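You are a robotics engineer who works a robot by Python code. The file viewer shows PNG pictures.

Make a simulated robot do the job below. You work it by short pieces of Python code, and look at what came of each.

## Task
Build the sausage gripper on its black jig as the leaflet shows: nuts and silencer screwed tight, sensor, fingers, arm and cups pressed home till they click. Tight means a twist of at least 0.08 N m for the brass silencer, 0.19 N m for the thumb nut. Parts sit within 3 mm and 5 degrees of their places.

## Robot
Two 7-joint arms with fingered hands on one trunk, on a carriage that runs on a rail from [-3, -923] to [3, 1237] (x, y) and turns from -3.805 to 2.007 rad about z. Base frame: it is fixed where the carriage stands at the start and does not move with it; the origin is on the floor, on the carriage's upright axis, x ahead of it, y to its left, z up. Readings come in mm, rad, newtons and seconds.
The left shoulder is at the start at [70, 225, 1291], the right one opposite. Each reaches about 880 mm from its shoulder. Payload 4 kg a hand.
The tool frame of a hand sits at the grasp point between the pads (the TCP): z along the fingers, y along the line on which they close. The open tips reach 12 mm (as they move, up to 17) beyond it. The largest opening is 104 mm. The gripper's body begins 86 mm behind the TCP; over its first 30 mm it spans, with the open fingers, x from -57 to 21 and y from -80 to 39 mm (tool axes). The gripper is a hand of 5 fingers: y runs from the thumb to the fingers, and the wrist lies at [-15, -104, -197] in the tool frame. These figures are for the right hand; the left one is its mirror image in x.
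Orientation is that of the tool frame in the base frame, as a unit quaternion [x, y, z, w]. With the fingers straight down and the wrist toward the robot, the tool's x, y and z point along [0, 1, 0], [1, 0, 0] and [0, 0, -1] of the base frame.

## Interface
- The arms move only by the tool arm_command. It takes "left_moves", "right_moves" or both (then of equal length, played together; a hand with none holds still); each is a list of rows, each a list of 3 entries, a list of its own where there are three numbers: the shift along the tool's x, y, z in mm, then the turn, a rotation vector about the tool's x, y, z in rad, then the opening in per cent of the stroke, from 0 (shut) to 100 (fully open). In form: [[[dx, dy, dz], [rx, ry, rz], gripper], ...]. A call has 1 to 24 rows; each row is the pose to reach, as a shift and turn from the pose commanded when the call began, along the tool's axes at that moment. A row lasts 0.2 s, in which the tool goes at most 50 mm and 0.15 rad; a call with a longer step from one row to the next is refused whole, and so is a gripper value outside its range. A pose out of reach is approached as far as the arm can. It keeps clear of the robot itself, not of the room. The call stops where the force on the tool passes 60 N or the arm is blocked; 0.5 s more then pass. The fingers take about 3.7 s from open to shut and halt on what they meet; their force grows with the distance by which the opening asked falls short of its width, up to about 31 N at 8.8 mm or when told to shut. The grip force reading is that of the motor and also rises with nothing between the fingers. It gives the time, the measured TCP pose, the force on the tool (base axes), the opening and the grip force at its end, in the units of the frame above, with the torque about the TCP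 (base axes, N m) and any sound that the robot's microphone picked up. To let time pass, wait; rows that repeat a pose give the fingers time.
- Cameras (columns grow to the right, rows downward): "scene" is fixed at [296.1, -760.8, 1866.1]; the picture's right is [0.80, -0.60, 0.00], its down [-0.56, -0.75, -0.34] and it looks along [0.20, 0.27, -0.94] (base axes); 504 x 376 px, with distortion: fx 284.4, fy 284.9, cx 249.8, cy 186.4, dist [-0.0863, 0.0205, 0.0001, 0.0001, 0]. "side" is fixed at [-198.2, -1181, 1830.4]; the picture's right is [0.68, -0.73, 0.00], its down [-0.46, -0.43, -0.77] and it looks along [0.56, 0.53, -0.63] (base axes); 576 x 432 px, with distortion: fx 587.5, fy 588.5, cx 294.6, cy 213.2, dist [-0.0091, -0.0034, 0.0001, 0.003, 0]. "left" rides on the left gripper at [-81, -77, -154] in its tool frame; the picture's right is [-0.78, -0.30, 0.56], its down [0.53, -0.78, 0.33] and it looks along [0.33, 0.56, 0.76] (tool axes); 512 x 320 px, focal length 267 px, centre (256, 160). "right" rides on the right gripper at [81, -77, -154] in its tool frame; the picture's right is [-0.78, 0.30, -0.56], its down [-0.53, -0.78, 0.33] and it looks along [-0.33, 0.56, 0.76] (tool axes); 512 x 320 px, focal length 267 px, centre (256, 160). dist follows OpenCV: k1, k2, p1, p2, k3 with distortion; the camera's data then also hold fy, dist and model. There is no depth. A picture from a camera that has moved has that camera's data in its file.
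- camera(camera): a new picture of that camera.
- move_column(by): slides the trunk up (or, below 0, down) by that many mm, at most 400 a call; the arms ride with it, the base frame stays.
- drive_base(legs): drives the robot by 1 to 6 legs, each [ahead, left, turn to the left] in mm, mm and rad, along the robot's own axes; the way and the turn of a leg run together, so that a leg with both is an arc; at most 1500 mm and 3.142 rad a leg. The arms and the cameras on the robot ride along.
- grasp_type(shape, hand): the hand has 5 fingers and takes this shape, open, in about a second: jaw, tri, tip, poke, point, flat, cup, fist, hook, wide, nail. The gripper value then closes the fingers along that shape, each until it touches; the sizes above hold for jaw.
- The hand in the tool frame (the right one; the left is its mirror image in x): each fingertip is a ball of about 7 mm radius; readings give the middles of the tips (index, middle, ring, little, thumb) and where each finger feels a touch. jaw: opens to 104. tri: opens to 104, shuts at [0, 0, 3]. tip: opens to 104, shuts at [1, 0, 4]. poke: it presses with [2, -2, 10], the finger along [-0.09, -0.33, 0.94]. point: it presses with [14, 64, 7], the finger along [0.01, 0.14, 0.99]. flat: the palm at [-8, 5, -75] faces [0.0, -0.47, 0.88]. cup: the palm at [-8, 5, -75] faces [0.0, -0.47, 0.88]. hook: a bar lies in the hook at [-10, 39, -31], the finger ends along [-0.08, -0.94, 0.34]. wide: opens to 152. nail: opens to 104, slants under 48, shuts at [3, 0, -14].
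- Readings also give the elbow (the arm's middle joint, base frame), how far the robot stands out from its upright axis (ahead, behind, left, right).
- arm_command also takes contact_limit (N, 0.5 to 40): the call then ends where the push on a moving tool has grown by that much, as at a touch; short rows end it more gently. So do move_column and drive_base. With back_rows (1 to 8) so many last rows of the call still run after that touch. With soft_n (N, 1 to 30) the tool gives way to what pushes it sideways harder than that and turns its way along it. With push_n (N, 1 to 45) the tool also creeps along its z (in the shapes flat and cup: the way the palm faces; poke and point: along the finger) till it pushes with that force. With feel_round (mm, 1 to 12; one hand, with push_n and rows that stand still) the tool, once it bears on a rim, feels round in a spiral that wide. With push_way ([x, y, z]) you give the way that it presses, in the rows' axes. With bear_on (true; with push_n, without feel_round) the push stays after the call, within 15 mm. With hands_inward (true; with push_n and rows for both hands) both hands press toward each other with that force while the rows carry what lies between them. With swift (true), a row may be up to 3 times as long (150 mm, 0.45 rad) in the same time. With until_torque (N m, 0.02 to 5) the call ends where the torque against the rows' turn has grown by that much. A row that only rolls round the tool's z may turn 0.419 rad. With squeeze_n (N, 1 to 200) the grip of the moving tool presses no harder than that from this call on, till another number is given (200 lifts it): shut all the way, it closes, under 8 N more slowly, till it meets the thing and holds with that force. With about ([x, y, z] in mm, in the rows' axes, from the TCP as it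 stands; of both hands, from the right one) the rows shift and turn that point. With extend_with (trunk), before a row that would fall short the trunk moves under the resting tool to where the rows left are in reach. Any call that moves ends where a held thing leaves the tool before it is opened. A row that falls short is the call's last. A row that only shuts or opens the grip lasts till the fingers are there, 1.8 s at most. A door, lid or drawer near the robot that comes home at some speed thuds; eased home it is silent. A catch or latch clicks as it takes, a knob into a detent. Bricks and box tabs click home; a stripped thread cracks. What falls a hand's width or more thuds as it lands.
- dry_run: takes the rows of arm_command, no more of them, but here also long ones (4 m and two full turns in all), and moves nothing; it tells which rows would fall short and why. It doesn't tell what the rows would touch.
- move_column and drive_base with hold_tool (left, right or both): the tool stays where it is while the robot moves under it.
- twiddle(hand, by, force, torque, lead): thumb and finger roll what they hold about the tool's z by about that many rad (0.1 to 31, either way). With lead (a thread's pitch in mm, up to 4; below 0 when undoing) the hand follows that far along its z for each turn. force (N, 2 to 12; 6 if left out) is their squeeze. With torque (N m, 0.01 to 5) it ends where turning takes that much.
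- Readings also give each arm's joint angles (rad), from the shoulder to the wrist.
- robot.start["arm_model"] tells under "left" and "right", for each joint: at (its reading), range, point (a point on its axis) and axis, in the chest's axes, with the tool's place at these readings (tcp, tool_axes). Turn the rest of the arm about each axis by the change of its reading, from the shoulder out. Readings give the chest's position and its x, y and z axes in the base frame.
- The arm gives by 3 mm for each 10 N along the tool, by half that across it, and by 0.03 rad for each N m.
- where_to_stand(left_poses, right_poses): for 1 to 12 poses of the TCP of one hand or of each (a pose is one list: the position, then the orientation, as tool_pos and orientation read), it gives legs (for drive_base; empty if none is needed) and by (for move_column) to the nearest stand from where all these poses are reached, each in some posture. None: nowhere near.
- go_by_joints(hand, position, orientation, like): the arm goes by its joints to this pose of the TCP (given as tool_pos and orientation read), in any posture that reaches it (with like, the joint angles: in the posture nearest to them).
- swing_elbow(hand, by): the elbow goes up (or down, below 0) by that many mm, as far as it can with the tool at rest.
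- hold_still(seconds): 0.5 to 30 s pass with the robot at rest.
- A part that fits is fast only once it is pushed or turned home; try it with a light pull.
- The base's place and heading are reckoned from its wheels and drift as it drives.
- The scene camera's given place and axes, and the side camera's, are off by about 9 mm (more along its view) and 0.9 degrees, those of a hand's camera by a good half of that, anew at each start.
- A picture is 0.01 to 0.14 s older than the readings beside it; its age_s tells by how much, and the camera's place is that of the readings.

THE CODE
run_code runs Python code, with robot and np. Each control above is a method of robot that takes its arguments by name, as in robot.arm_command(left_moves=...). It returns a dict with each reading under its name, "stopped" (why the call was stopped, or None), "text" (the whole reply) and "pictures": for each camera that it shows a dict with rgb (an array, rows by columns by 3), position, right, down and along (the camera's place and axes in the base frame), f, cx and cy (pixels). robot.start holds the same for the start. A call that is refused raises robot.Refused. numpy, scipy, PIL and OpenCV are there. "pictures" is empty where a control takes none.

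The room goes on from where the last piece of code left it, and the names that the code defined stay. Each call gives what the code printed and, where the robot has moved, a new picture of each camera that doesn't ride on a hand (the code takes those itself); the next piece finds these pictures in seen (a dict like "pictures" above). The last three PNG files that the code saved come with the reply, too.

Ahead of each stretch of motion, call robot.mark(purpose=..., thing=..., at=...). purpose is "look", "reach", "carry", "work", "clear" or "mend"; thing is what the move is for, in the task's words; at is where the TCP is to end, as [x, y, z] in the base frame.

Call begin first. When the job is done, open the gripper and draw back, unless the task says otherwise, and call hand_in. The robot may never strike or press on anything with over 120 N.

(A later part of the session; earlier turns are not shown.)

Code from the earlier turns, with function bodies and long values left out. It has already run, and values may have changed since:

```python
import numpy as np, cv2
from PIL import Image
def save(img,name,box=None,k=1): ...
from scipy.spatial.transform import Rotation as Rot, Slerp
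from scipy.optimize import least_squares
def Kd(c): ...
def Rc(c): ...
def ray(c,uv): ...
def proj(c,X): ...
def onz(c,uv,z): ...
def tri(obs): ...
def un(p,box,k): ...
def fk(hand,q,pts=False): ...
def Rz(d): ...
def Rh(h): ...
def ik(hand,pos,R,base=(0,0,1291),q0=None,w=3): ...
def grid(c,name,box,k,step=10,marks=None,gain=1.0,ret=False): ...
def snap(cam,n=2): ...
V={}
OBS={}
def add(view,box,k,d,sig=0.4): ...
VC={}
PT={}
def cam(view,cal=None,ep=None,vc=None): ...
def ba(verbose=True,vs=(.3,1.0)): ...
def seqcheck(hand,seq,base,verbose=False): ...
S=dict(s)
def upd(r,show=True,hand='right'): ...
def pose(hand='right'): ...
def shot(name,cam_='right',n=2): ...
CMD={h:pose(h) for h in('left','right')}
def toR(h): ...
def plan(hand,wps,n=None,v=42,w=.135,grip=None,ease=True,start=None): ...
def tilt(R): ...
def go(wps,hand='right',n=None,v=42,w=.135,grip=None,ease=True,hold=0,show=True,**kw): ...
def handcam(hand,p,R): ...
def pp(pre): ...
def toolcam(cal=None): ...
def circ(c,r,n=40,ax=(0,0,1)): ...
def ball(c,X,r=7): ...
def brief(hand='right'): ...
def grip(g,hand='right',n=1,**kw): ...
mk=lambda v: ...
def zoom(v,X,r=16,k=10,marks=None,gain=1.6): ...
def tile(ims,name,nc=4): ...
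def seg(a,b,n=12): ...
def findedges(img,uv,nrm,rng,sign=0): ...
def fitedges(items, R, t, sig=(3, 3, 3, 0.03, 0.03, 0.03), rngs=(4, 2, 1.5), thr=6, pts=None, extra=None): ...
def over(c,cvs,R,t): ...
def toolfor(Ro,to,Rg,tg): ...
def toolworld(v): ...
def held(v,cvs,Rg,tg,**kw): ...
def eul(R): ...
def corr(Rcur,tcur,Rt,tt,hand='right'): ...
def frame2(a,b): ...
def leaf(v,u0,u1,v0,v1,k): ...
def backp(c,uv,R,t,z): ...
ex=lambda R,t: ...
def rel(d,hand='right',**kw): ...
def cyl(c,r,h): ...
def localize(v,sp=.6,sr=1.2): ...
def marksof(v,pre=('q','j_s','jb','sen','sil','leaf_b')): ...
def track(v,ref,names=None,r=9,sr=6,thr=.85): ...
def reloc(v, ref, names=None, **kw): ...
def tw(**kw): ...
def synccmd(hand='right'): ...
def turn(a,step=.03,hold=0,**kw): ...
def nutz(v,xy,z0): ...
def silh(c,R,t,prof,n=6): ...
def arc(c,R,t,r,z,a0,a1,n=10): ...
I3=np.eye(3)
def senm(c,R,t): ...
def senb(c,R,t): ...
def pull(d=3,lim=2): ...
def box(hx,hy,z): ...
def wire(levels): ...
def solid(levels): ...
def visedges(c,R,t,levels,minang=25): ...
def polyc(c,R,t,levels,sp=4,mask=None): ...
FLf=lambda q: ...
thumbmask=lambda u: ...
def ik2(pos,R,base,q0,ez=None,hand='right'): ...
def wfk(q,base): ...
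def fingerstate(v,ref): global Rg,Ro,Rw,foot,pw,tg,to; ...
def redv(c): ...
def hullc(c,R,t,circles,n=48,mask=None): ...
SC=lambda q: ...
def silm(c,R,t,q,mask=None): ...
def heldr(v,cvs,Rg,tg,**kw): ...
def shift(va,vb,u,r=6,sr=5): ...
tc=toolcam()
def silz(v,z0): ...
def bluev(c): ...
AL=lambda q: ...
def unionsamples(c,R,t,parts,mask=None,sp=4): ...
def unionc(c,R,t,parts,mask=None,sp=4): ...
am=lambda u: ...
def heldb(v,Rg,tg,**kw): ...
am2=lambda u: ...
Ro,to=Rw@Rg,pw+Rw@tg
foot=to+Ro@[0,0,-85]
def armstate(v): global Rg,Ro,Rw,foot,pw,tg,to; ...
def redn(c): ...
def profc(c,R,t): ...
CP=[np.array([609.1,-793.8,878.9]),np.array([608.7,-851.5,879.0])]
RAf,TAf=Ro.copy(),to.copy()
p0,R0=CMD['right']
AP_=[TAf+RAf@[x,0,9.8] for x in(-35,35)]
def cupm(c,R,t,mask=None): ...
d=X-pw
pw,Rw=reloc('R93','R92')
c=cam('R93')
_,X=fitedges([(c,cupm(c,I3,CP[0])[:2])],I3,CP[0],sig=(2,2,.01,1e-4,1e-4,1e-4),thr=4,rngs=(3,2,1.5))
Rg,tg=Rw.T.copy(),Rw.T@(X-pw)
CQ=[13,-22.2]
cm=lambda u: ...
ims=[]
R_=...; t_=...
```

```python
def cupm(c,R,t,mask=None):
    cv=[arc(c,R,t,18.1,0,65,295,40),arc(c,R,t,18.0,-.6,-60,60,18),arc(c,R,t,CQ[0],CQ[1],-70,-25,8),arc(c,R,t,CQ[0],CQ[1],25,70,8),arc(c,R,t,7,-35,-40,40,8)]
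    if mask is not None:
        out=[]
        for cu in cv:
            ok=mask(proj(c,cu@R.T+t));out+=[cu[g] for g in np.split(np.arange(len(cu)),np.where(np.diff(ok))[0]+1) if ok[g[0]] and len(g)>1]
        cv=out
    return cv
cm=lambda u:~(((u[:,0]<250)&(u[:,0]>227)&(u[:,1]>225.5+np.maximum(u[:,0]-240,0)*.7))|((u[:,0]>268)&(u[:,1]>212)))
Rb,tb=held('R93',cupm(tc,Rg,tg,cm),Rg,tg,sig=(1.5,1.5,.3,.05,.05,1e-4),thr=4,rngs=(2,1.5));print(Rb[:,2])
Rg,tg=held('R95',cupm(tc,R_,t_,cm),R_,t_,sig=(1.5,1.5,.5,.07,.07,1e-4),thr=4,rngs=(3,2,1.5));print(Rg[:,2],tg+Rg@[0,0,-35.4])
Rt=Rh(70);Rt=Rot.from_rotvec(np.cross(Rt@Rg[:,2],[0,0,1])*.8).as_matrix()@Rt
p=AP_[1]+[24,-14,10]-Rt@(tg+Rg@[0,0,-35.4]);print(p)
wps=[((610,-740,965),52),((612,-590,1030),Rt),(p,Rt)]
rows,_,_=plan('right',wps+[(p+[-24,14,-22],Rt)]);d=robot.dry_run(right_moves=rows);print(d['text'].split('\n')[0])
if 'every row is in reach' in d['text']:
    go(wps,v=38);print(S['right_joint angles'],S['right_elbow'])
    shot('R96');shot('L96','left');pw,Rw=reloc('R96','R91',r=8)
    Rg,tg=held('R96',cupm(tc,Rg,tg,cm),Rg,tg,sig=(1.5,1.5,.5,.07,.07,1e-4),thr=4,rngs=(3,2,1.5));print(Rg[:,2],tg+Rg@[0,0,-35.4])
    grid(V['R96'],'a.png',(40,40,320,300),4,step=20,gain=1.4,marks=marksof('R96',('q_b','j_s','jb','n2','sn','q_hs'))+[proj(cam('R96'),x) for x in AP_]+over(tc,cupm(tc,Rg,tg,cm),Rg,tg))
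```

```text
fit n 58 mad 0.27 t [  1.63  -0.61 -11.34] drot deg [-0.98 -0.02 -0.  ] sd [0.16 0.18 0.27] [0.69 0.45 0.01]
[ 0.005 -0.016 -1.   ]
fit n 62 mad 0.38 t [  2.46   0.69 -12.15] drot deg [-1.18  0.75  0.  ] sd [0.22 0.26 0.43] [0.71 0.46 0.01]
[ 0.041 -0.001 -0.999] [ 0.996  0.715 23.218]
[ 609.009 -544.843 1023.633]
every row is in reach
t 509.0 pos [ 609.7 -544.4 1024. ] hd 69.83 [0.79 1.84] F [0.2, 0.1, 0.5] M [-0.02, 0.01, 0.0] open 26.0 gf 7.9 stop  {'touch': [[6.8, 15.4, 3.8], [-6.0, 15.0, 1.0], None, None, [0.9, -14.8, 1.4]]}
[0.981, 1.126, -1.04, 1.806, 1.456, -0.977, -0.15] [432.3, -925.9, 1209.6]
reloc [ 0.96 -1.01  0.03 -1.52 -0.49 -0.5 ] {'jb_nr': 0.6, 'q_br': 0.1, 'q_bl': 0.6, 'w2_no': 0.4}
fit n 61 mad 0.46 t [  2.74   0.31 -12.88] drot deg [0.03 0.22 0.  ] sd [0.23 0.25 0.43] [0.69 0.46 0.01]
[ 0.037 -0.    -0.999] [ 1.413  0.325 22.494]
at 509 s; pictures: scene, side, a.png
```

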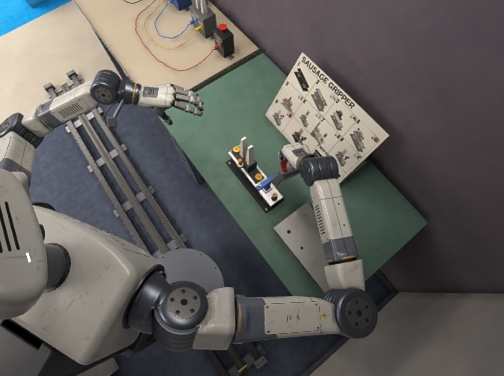

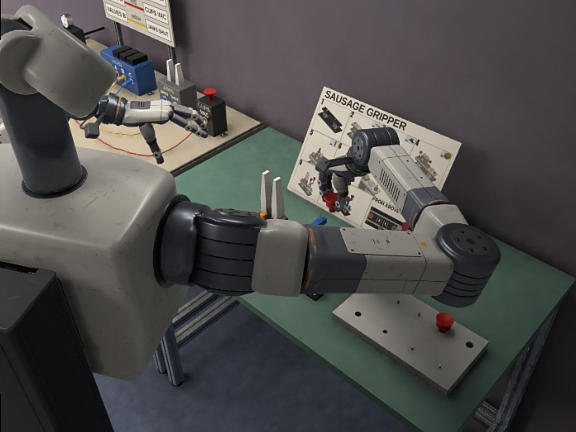

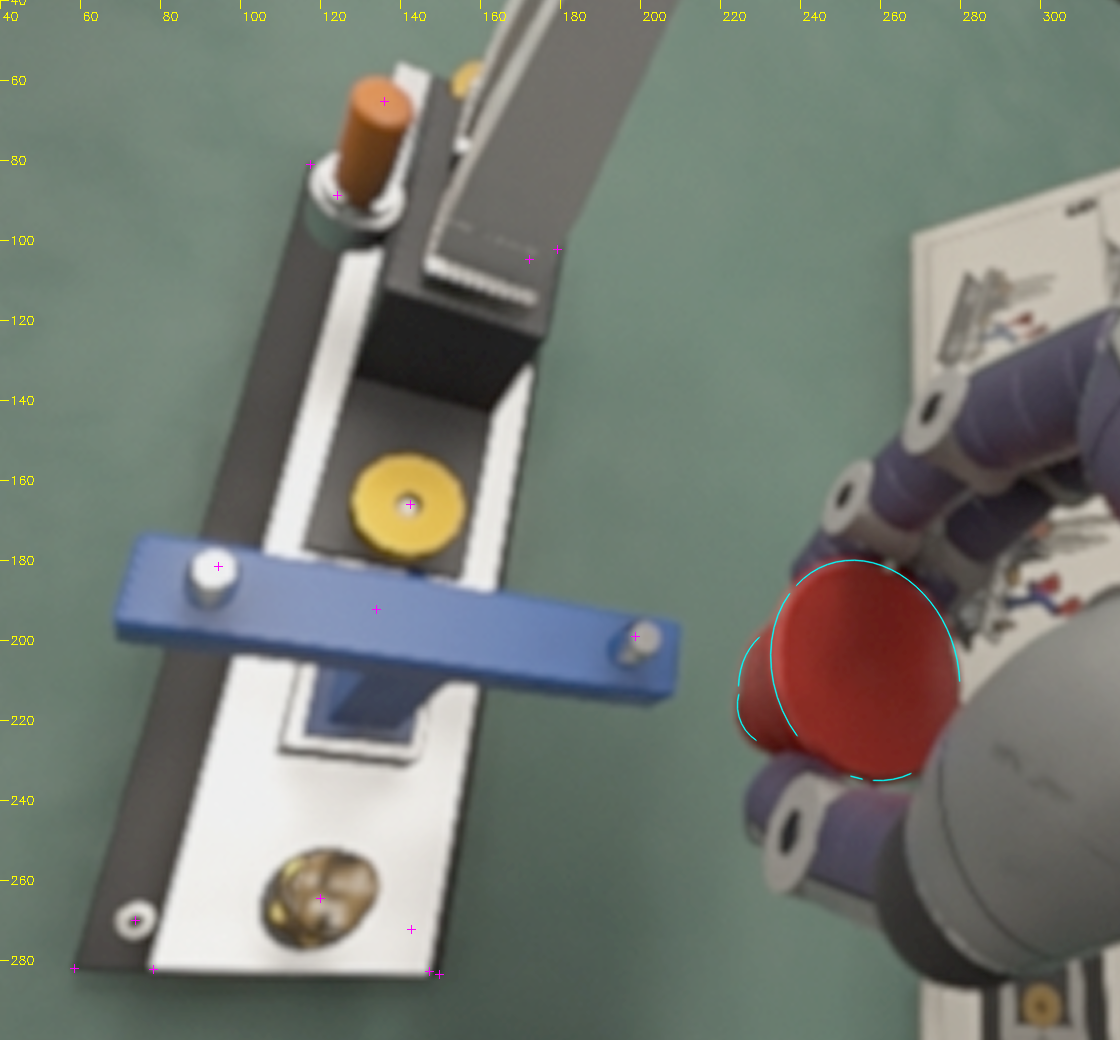

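```python
add('R96',(40,40),4,{'j_s_nr':(136,920),'jb_nr':(75,966,.8),'q_br':(149,968,.6),'q_bl':(429,976,.7),'sn_top':(382,102,.6),'n2_top':(409,504),'w2_no':(426,265,.7),'q_fr':(398,62,.6),'leaf_bl':(912,236,.6),'b_p1':(214,567),'b_p2':(646,638),'b_c1':(140,533,.7)},.45);print(localize('R96',.8))
c=cam('R96');BP=[onz(c,OBS['R96'][n][:2],990.2) for n in('b_p1','b_p2')];print(BP,onz(cam('R91'),OBS['R91']['b_p1'][:2],990.2),tri([(cam(v),OBS[v]['b_p1'][:2]) for v in('R91','R96')]))
PT['b_p1'],PT['b_p2']=BP;PT['b_c1']=onz(c,OBS['R96']['b_c1'][:2],980.4)
def cupm(c,R,t,mask=None):
    cv=[arc(c,R,t,18.3,0,65,295,40),arc(c,R,t,18.0,-.3,-60,60,18),arc(c,R,t,CQ[0],CQ[1],-70,-25,8),arc(c,R,t,CQ[0],CQ[1],25,70,8),arc(c,R,t,7,-35,-40,40,8)]
    if mask is not None:
        out=[]
        for cu in cv:
            ok=mask(proj(c,cu@R.T+t));out+=[cu[g] for g in np.split(np.arange(len(cu)),np.where(np.diff(ok))[0]+1) if ok[g[0]] and len(g)>1]
        cv=out
    return cv
ZC=[-11.4]
def cupfit(v):
    global Rg,tg,Ro,to,foot
    t0_=tg.copy();t0_[2]=ZC[0];Rg,tg=held(v,cupm(tc,Rg,t0_,cm),Rg,t0_,sig=(1.5,1.5,.25,.05,.05,1e-4),thr=4,rngs=(3,2,1.5))
    Ro,to=Rw@Rg,pw+Rw@tg;foot=to+Ro@[0,0,-35.4];print('foot',foot,'axis',Ro[:,2])
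Rb,tb=held('R93',cupm(tc,Rb,tb,cm),Rb,tb,sig=(1.5,1.5,.25,.05,.05,1e-4),thr=4,rngs=(2,1.5));print('ref',Rb[:,2],tb+Rb@[0,0,-35.4])
pw,Rw=toolworld('R96');cupfit('R96')
Dr=Rot.from_rotvec(np.cross(Ro[:,2],[0,0,1])*.6).as_matrix()
p,R=corr(I3,foot,Dr,BP[1]+[0,0,2.5]);p0=CMD['right'][0]
go([(p0+(p-p0)*[.85,.85,.3],R),(p,R)],n=5)
shot('R97');pw,Rw=reloc('R97','R96',r=8);cupfit('R97');print('peg',BP[1])
shot('L97','left');VC['L97']=VC['L81'];shot('side97','side')
tile([zoom(v,BP[1]+[0,0,12],r=rr,k=440/(2*rr)+1e-6,gain=1.5,marks=[proj(cam(v),seg(BP[1]-[0,0,10],BP[1]+[0,0,38]))]) for v,rr in[('R97',45),('L97',28),('side97',18)]],'a.png',3)
```

```text
[ 1.101 -1.045  0.036 -0.912 -0.425 -0.261]
[array([ 513.211, -529.926,  990.2  ]), array([ 586.01 , -529.486,  990.2  ])] [ 513.981 -530.437  990.2  ] (array([ 513.597, -530.208,  990.285]), [0.5, 0.5])
fit n 60 mad 0.34 t [  1.72  -0.79 -11.35] drot deg [ 0.42 -0.3  -0.  ] sd [0.15 0.19 0.23] [0.63 0.46 0.01]
ref [ 0.01  -0.009 -1.   ] [ 1.366 -0.478 24.044]
fit n 61 mad 0.40 t [  2.36   0.92 -11.61] drot deg [-0.22 -0.3  -0.  ] sd [0.15 0.18 0.24] [0.71 0.45 0.01]
foot [ 608.27  -541.671 1000.06 ] axis [-0.009 -0.002  1.   ]
t 510.3 pos [ 585.7 -532.1 1018.3] hd 69.97 [0.49 2.12] F [0.0, -0.2, 0.8] M [0.0, 0.03, -0.01] open 26.1 gf 8.9 stop  {'touch': [[7.2, 16.6, 2.7], [-6.6, 15.1, 1.9], None, None, [1.0, -15.0, 2.3]]}
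reloc [-0.6  -0.89 -0.11 -0.3   0.32  0.33] {'jb_nr': 0.1, 'q_br': 0.3, 'q_bl': 3.6, 'n2_top': 0.2, 'w2_no': 0.2, 'leaf_bl': 0.5, 'b_c1': 0.2}
fit n 60 mad 0.33 t [  2.29   0.93 -11.57] drot deg [-0.31  0.26  0.  ] sd [0.15 0.17 0.24] [0.68 0.47 0.01]
foot [ 586.121 -529.977  993.043] axis [-0.002 -0.002  1.   ]
peg [ 586.01  -529.486  990.2  ]
at 510 s; pictures: scene, side, a.png
```

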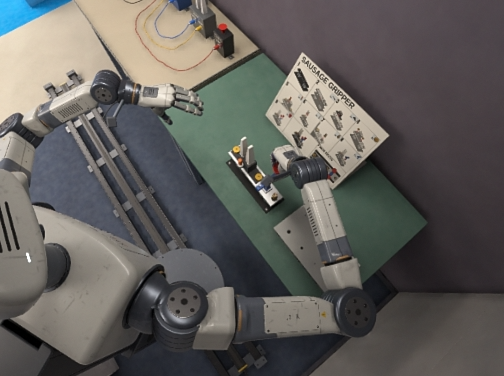

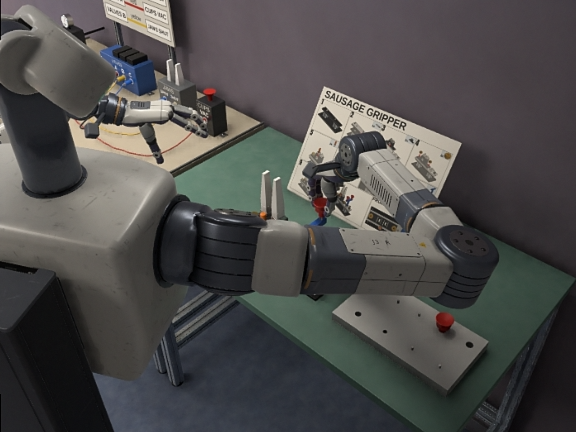

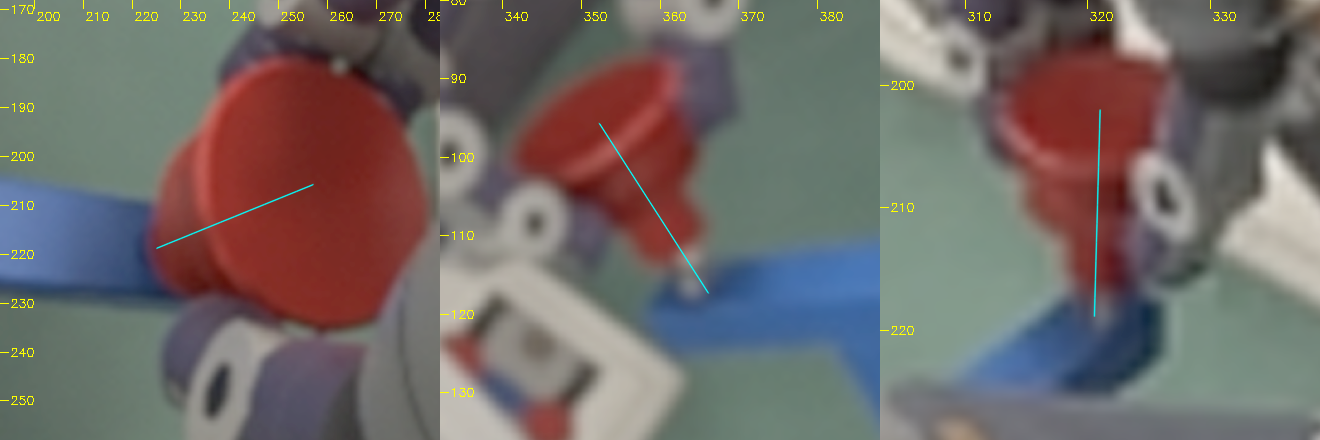

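```python
robot.mark(purpose='work',thing='first cup',at=[585.7,-531.7,1005.5])
p0,R0=CMD['right']
print(pose()[0], p0)
r=go([(p0+[-.1,.4,-1.5],R0),(p0+[-.1,.4,-18],R0)],v=1.6,ease=False,contact_limit=4)
print(r['text'])
```

```text
[ 585.7 -532.1 1018.3] [ 586.879 -532.635 1016.272]
t 511.5 pos [ 586.3 -533.3 1016.9] hd 69.97 [0.49 2.12] F [-0.5, 0.1, 0.3] M [0.02, 0.01, 0.0] open 26.4 gf 12.0 stop stopped in row 4 (right hand): the force on the tool changed by as much as was asked {'touch': [[6.7, 14.6, 1.7], [-7.2, 14.4, 2.1], None, None, [0.7, -14.9, 2.0]]}
time: 511.5
left_tool_pos: [429.9, -259.5, 1129.1]
left_orientation: [0.869, 0.422, 0.112, 0.232]
left_force: [0.4, -0.4, -0.4]
left_moment: [0.0, 0.03, 0.01]
left_opening: 103.7
left_grip_force: 0.1
left_shape: jaw
left_fingertips: [[-6.3, 58.0, 2.8], [11.8, 59.3, 3.4], [27.9, 60.2, -0.3], [43.4, 57.4, -19.4], [0.0, -58.8, 2.2]]
left_joint angles: [0.878, 0.866, -0.838, 1.998, 1.552, -0.757, -0.326]
left_elbow: [6.1, -22.1, 1155.0]
right_tool_pos: [586.3, -533.3, 1016.9]
right_orientation: [0.174, 0.985, 0.001, -0.019]
right_force: [-0.5, 0.1, 0.3]
right_moment: [0.02, 0.01, 0.0]
right_opening: 26.4
right_grip_force: 12.0
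right_shape: tri
right_fingertips: [[8.7, 19.6, 2.7], [-8.9, 18.8, 2.9], [-25.2, -3.4, -65.0], [-37.0, -6.1, -71.1], [0.4, -19.7, 3.2]]
right_touch: [[6.7, 14.6, 1.7], [-7.2, 14.4, 2.1], -, -, [0.7, -14.9, 2.0]]
right_joint angles: [0.962, 1.119, -1.054, 1.874, 1.389, -0.969, -0.061]
right_elbow: [428.8, -922.2, 1207.2]
right joints allow a turn about the tool's z of: [2.793, -2.967]
trunk travel left (down, up): [-788.0, 152.0]
robot x, y, heading: [-2.9, -559.9, 0.483]
stands out: [1054.0, 385.0, 1841.0, 599.0]
chest position: [-2.1, -559.0, 1293.0]
chest axes: [[0.8851, 0.4653, 0.0001], [-0.4653, 0.8851, 0.0001], [-0.0001, -0.0001, 1.0]]
stopped in row 4 (right hand): the force on the tool changed by as much as was asked; the commanded pose now lies on the row's line, as far along as the tool got
at 512 s; pictures: scene, side
```

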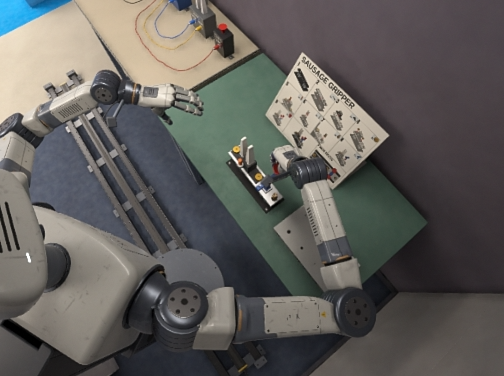

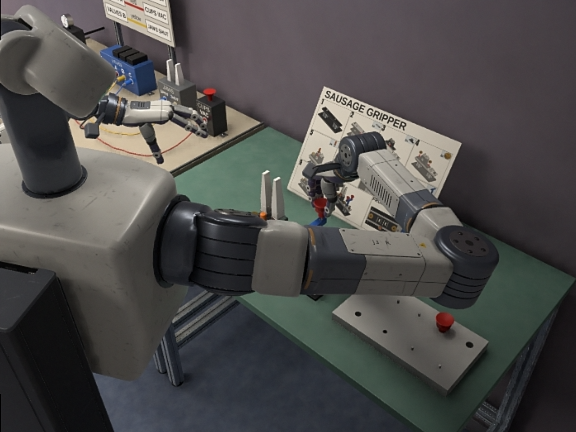

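```python
v='R98';shot(v);pw,Rw=reloc(v,'R96',r=8);cupfit(v);print(pw)
shot('L98','left');VC['L98']=VC['L81'];shot('side98','side')
```

```text
reloc [-0.3  -1.28  0.07 -1.05  0.2   0.3 ] {'jb_nr': 0.1, 'q_br': 0.3, 'q_bl': 4.0, 'n2_top': 0.2, 'w2_no': 0.2, 'leaf_bl': 0.5, 'b_c1': 0.3}
fit n 54 mad 0.30 t [  1.19   0.89 -11.49] drot deg [-1.33  1.23 -0.  ] sd [0.14 0.18 0.25] [0.72 0.47 0.01]
foot [ 586.35 -529.46  991.82] axis [ 0.01  -0.031  0.999]
[ 587.099 -531.74  1015.679]
at 512 s; pictures: none, as the robot has not moved
```

```python
X=BP[1]
ims=[zoom('R97',X,r=40,k=6,marks=[X]),zoom('R98',X,r=40,k=6,marks=[X]),
zoom('L97',X,r=20,k=12),zoom('L98',X,r=20,k=12),zoom('side97',X,r=20,k=12),zoom('side98',X,r=20,k=12)]
tile(ims,'a.png',2)
Image.fromarray(V['R98']['rgb'].astype(np.uint8)).resize((1536,960),Image.LANCZOS).save('b.png')
print(proj(cam('R98'),X),proj(cam('L98'),X),proj(cam('side98'),X))
```

```text
Traceback (most recent call last):
  File "code118", line 2, in <module>
    ims=[zoom('R97',X,r=40,k=6,marks=[X]),zoom('R98',X,r=40,k=6,marks=[X]),
         ~~~~^^^^^^^^^^^^^^^^^^^^^^^^^^^^
  File "code17", line 14, in zoom
    return grid(c,'',(u[0]-r,u[1]-r,u[0]+r,u[1]+r),k,step=10,marks=marks,gain=gain,ret=True)
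  File "code4", line 35, in grid
    m=np.atleast_2d(m);pp=np.round((m-box[:2])*k*16).astype(np.int32)
                                    ~^~~~~~~~
ValueError: operands could not be broadcast together with shapes (1,3) (2,)
at 512 s; pictures: none, as the robot has not moved
```

```python
X=BP[1]
ims=[zoom('R97',X,r=40,k=6),zoom('R98',X,r=40,k=6),
zoom('L97',X,r=20,k=12),zoom('L98',X,r=20,k=12),zoom('side97',X,r=20,k=12),zoom('side98',X,r=20,k=12)]
tile(ims,'a.png',2)
Image.fromarray(V['R98']['rgb'].astype(np.uint8)).resize((1536,960),Image.LANCZOS).save('b.png')
print(proj(cam('R98'),X),proj(cam('L98'),X),proj(cam('side98'),X))
```

```text
[[231.741 216.017]] [[363.199 112.936]] [[320.598 215.393]]
at 512 s; pictures: a.png, b.png
```

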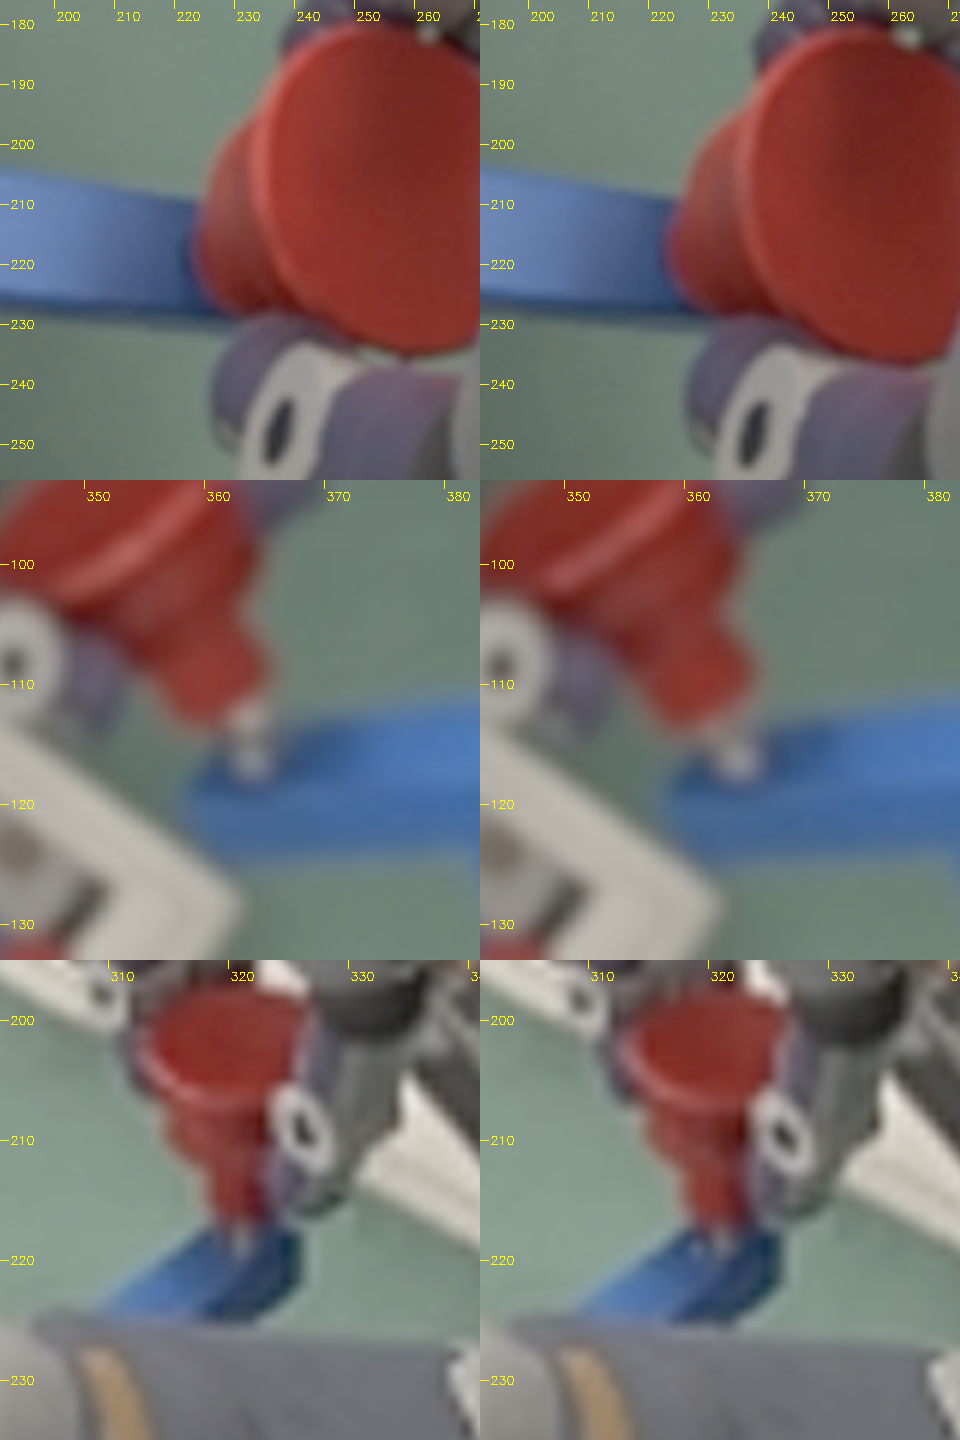

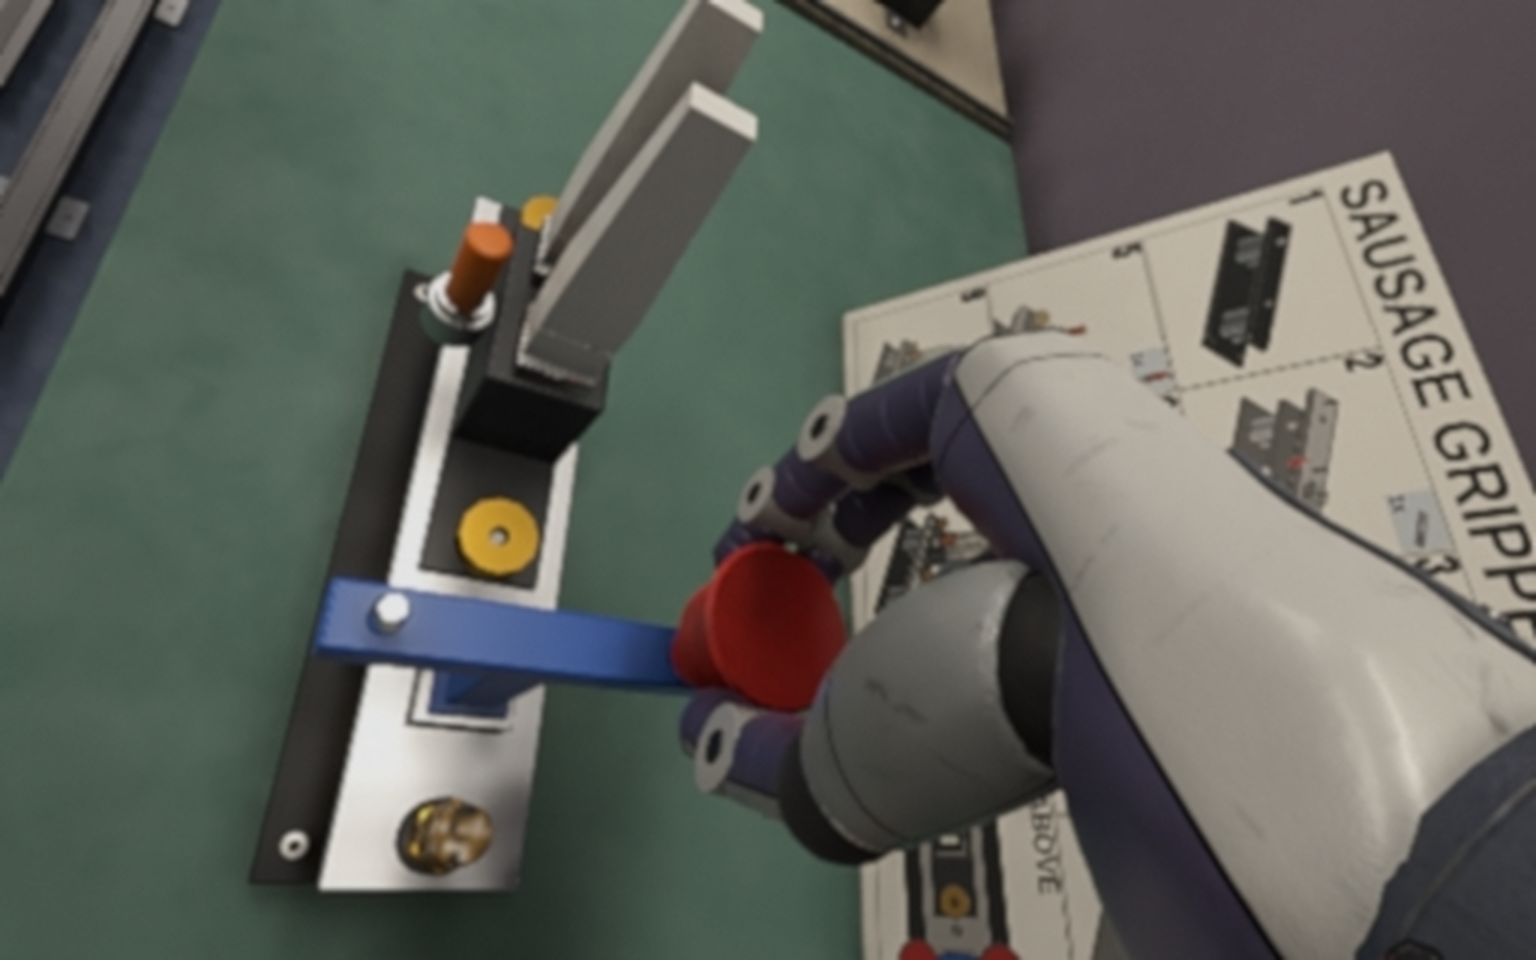

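```python
shot('L98','left',n=8);shot('side98','side',n=8)
def ring(C,r,Rm=np.eye(3),n=24):
    a=np.linspace(0,2*np.pi,n+1);return np.asarray(C)+np.c_[r*np.cos(a),r*np.sin(a),0*a]@Rm.T
for v in('L98','side98'):
    c=cam(v);print(v,c['position'],proj(c,[BP[1],BP[1]-[0,0,9.8],foot,to,BP[1]+[1,0,0],BP[1]+[0,1,0]]))
ims=[]
for v in('L98','side98'):
    c=cam(v);mk=[proj(c,ring(BP[1],3.5)),proj(c,ring(BP[1]-[0,0,9.8],3.5)),proj(c,ring(foot,7,Ro)),proj(c,ring(to,18.3,Ro))]
    ims+=[zoom(v,BP[1]+[0,0,8],r=20,k=16),zoom(v,BP[1]+[0,0,8],r=20,k=16,marks=mk)]
tile(ims,'a.png',2)
```

```text
L98 [ 269.859 -236.599 1225.713] [[363.199 112.936]
 [365.939 117.202]
 [362.567 112.254]
 [352.423  95.775]
 [362.711 112.989]
 [362.898 113.346]]
side98 [ -187.846 -1175.018  1821.935] [[320.598 215.393]
 [320.504 218.784]
 [320.704 214.752]
 [321.545 202.353]
 [320.892 215.181]
 [320.257 215.199]]
at 512 s; pictures: a.png
```

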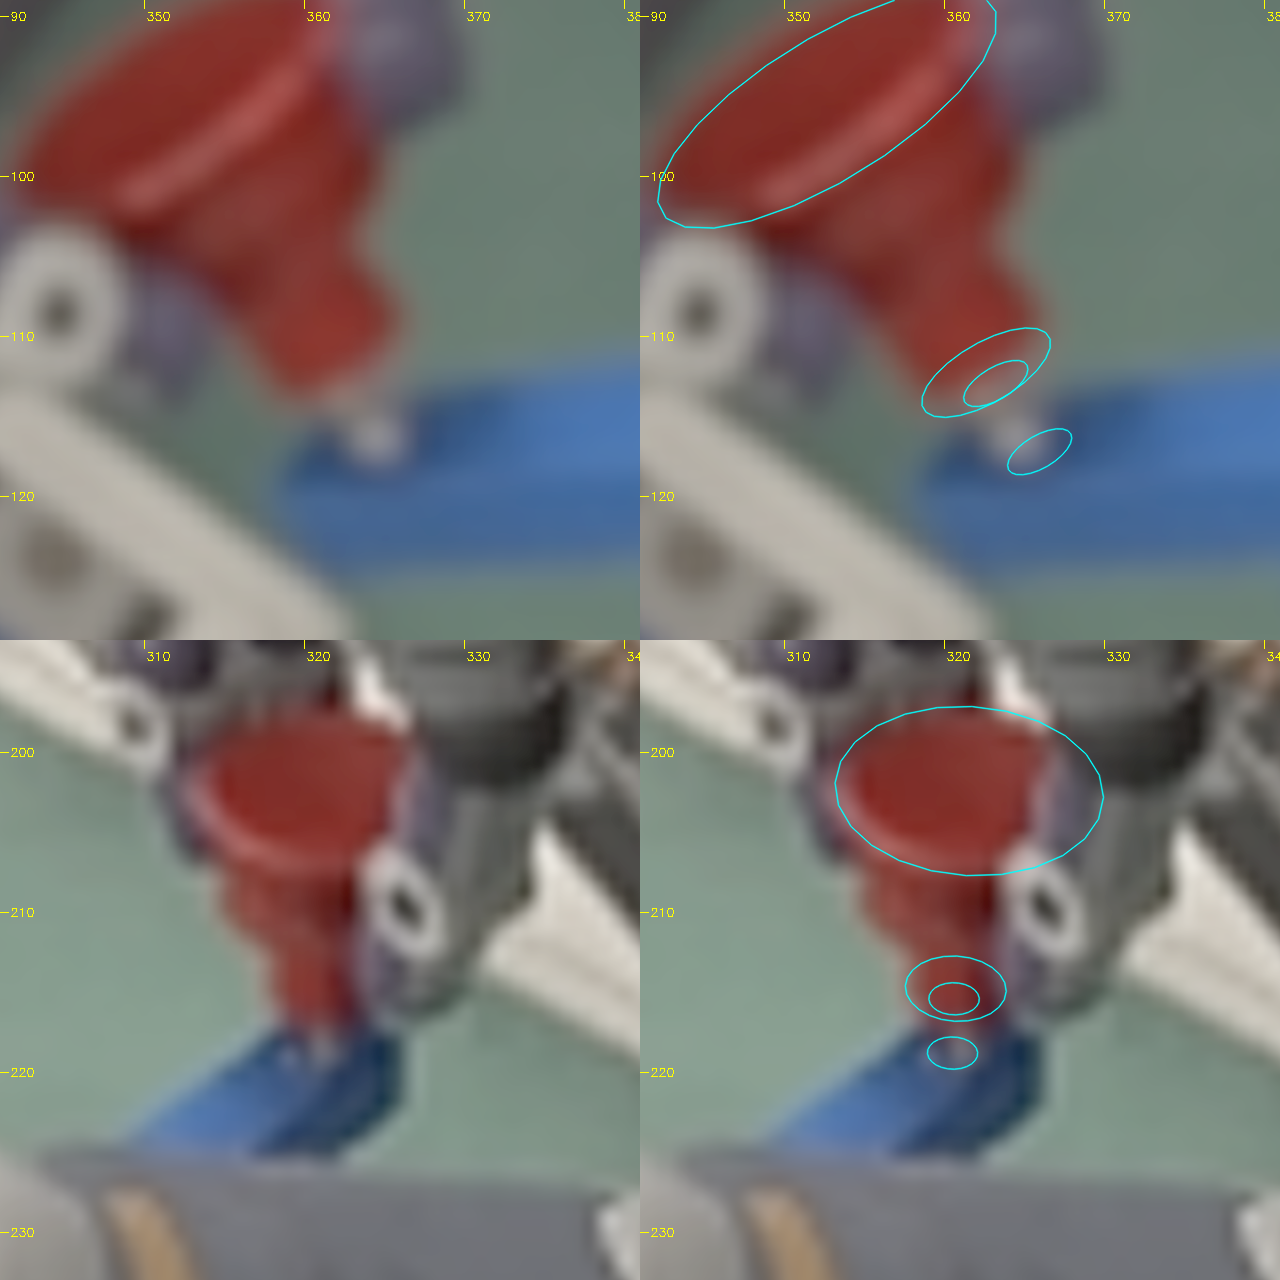

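```python
print([k for k in V if k[0] in 'Ls'][-14:]);print(toolworld('R97'),toolworld('R98'),cam('R96')['position'],cam('R98')['position'])
from scipy.ndimage import map_coordinates
def rect(v,X,w=16,z=(-22,24),s=.1):
    c=cam(v);d=X-np.array(c['position']);d[2]=0;d/=np.linalg.norm(d);e=np.array([d[1],-d[0],0])
    a=np.arange(-w,w+1e-6,s);b=np.arange(z[1],z[0]-1e-6,-s);A,B=np.meshgrid(a,b)
    P=X+A.reshape(-1,1)*e+B.reshape(-1,1)*[0,0,1];u=proj(c,P)
    im=np.stack([map_coordinates(c['rgb'][...,k].astype(float),[u[:,1],u[:,0]],order=3) for k in range(3)],-1).reshape(len(b),len(a),3)
    return im,a,b,e
ims=[]
for v,X in(('L97',BP[0]),('L97',BP[1]),('L98',BP[1]),('side98',BP[1]),('R96',BP[1]),('R98',BP[0]),('R97',BP[1]),('R98',BP[1])):
    im,a,b,e=rect(v,X);print(v,e)
    im=(255*(np.clip(im,0,255)/255)**(1/1.5)).astype(np.uint8).copy()
    for x in range(0,321,20):
        for y in range(0,461,40): im[y:y+2,x:x+1]=(255,255,0)
    im[::4,160]=(0,255,255);im[240,::4]=(0,255,255)
    ims.append(im)
tile(ims,'a.png',4)
```

```text
['L82', 'side82', 'L84', 'side84', 'L85', 'L86', 'L90', 'L91', 'L95', 'L96', 'L97', 'side97', 'L98', 'side98']
(array([ 587.447, -531.626, 1016.801]), array([[-0.939,  0.342, -0.037],
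       [ 0.342,  0.94 ,  0.006],
       [ 0.037, -0.007, -0.999]])) (array([ 587.099, -531.74 , 1015.679]), array([[-0.939,  0.342, -0.037],
       [ 0.342,  0.94 ,  0.006],
       [ 0.037, -0.007, -0.999]])) [ 515.738 -588.465 1180.757] [ 494.125 -576.029 1173.371]
L97 [-0.77  -0.638  0.   ]
L97 [-0.68  -0.733  0.   ]
L98 [-0.68  -0.734  0.   ]
side98 [ 0.641 -0.768  0.   ]
R96 [ 0.643 -0.766  0.   ]
R98 [ 0.924 -0.383  0.   ]
R97 [ 0.452 -0.892  0.   ]
R98 [ 0.452 -0.892  0.   ]
at 512 s; pictures: a.png
```

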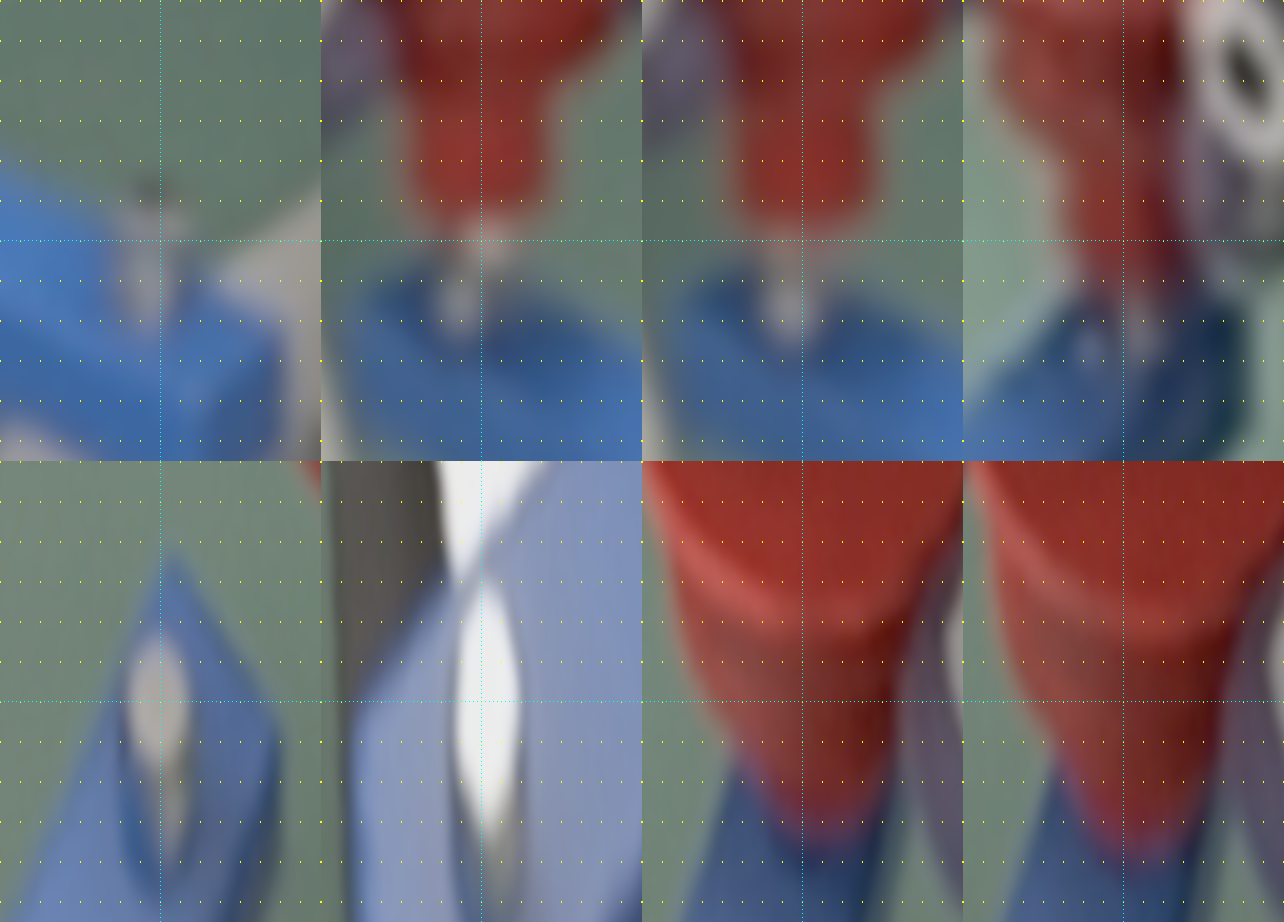

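```python
shot('R98',n=8)
v='R98';c=cam(v)
mk=[proj(c,ring(BP[1],3.5)),proj(c,ring(foot,7,Ro)),proj(c,ring(to,18.3,Ro,60)),proj(c,ring(to+Ro@[0,0,CQ[1]],CQ[0],Ro,60))]
print(CQ)
c2=dict(c);rgb=c['rgb'].astype(float);red=np.clip((rgb[...,0]-rgb[...,2])*1.2+128,0,255);c2['rgb']=np.dstack([red]*3).astype(np.uint8)
c3=dict(c);c3['rgb']=np.dstack([np.clip(rgb[...,2]*2,0,255)]*3).astype(np.uint8)
box=(215,190,255,235)
tile([grid(c,'',box,14,gain=1.6,ret=True),grid(c,'',box,14,gain=1.6,marks=mk,ret=True),grid(c2,'',box,14,marks=mk,ret=True),grid(c3,'',box,14,marks=mk,ret=True)],'a.png',2)
```

```text
[13, -22.2]
at 512 s; pictures: a.png
```

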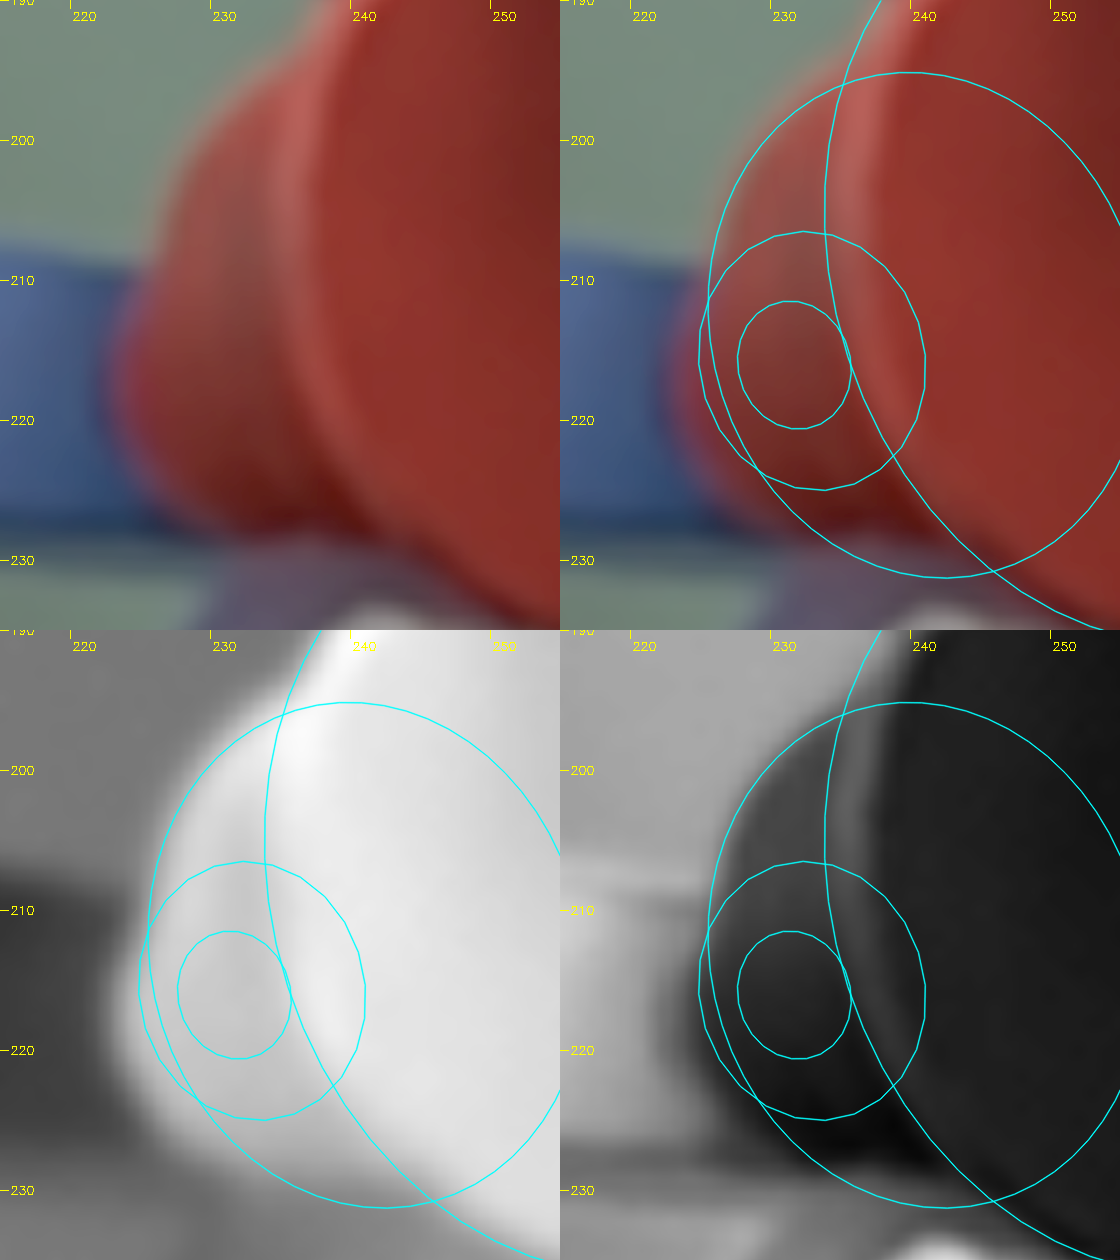

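```python
def stemfit(v,C,angs=np.arange(-35,66,5),chs=None,R=7,bias=0):
    c=cam(v);rgb=c['rgb'].astype(float);out=[]
    for nm,ch in (('r-b',rgb[...,0]-rgb[...,2]),('-b',-rgb[...,2]),('r',rgb[...,0]),('r-g',rgb[...,0]-rgb[...,1])):
        Cc=np.array(C,float)
        for it in range(3):
            d=np.array(c['position'])-Cc;a0=np.arctan2(d[1],d[0]);P=[]
            for a in np.radians(angs)+a0:
                n=np.array([np.cos(a),np.sin(a),0]);rr=np.arange(R-2.5,R+2.5,.05);u=proj(c,Cc+rr[:,None]*n)
                p=map_coordinates(ch,[u[:,1],u[:,0]],order=3);g=-np.gradient(p);w=np.clip(g-g.max()*.5,0,None);P.append(Cc+n*(w@rr/w.sum()))
            P=np.array(P);s=least_squares(lambda x:np.linalg.norm(P[:,:2]-x,axis=1)-R,Cc[:2],loss='soft_l1',f_scale=.2);Cc[:2]=s.x
        s2=least_squares(lambda x:np.linalg.norm(P[:,:2]-x[:2],axis=1)-x[2],np.r_[Cc[:2],R])
        print(nm,Cc.round(2),'res',s.fun.std().round(2),'free',s2.x.round(2));out.append(Cc.copy())
    return np.mean(out,0)
f98=stemfit('R98',[585.3,-531.2,990.6],np.arange(-30,56,5));f97=stemfit('R97',[585.3,-531.2,991.8],np.arange(-25,56,5))
print(f98,f97,BP[1])
for v in('L97','L98','L96'):
    if v not in VC: VC[v]=VC['L81']
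    im,a,b,e=rect(v,BP[1]);red=(im[...,0]-im[...,1])[(b>5)&(b<10)].mean(0);g=np.gradient(red)
    print(v,'stem',a[np.argmax(g)],a[np.argmin(g)])
ims=[]
for v,X in(('L96',BP[0]),('L96',BP[1]),('L95',BP[1]),('L91',BP[1]),('L97',BP[1]),('L98',BP[1]),('L98',BP[0]),('L97',BP[0])):
    if v not in VC: VC[v]=VC['L81']
    im,a,b,e=rect(v,X)
    im=(255*(np.clip(im,0,255)/255)**(1/1.5)).astype(np.uint8).copy()
    for x in range(0,321,20):
        for y in range(0,461,40): im[y:y+2,x:x+1]=(255,255,0)
    im[::4,160]=(0,255,255);im[240,::4]=(0,255,255)
    ims.append(im)
tile(ims,'a.png',4)
```

```text
r-b [ 585.74 -531.28  990.6 ] res 0.09 free [ 586.51 -530.69    7.9 ]
-b [ 586.55 -533.34  990.6 ] res 0.84 free [ 831.53 -358.62  307.02]
r [ 585.62 -531.55  990.6 ] res 0.06 free [ 585.65 -531.53    7.04]
r-g [ 585.65 -531.49  990.6 ] res 0.1 free [ 586.64 -530.72    8.16]
r-b [ 586.38 -531.63  991.8 ] res 0.09 free [ 587.19 -530.92    8.01]
-b [ 586.28 -532.46  991.8 ] res 0.7 free [ 686.23 -452.06  134.44]
r [ 585.92 -531.66  991.8 ] res 0.08 free [ 586.22 -531.4     7.38]
r-g [ 586.25 -531.87  991.8 ] res 0.1 free [ 587.17 -531.08    8.13]
[ 585.891 -531.916  990.6  ] [ 586.208 -531.907  991.8  ] [ 586.01  -529.486  990.2  ]
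L97 stem -7.200000000000031 6.89999999999992
L98 stem -7.000000000000032 7.499999999999915
L96 stem -2.4000000000000483 3.8999999999999275
at 512 s; pictures: a.png
```

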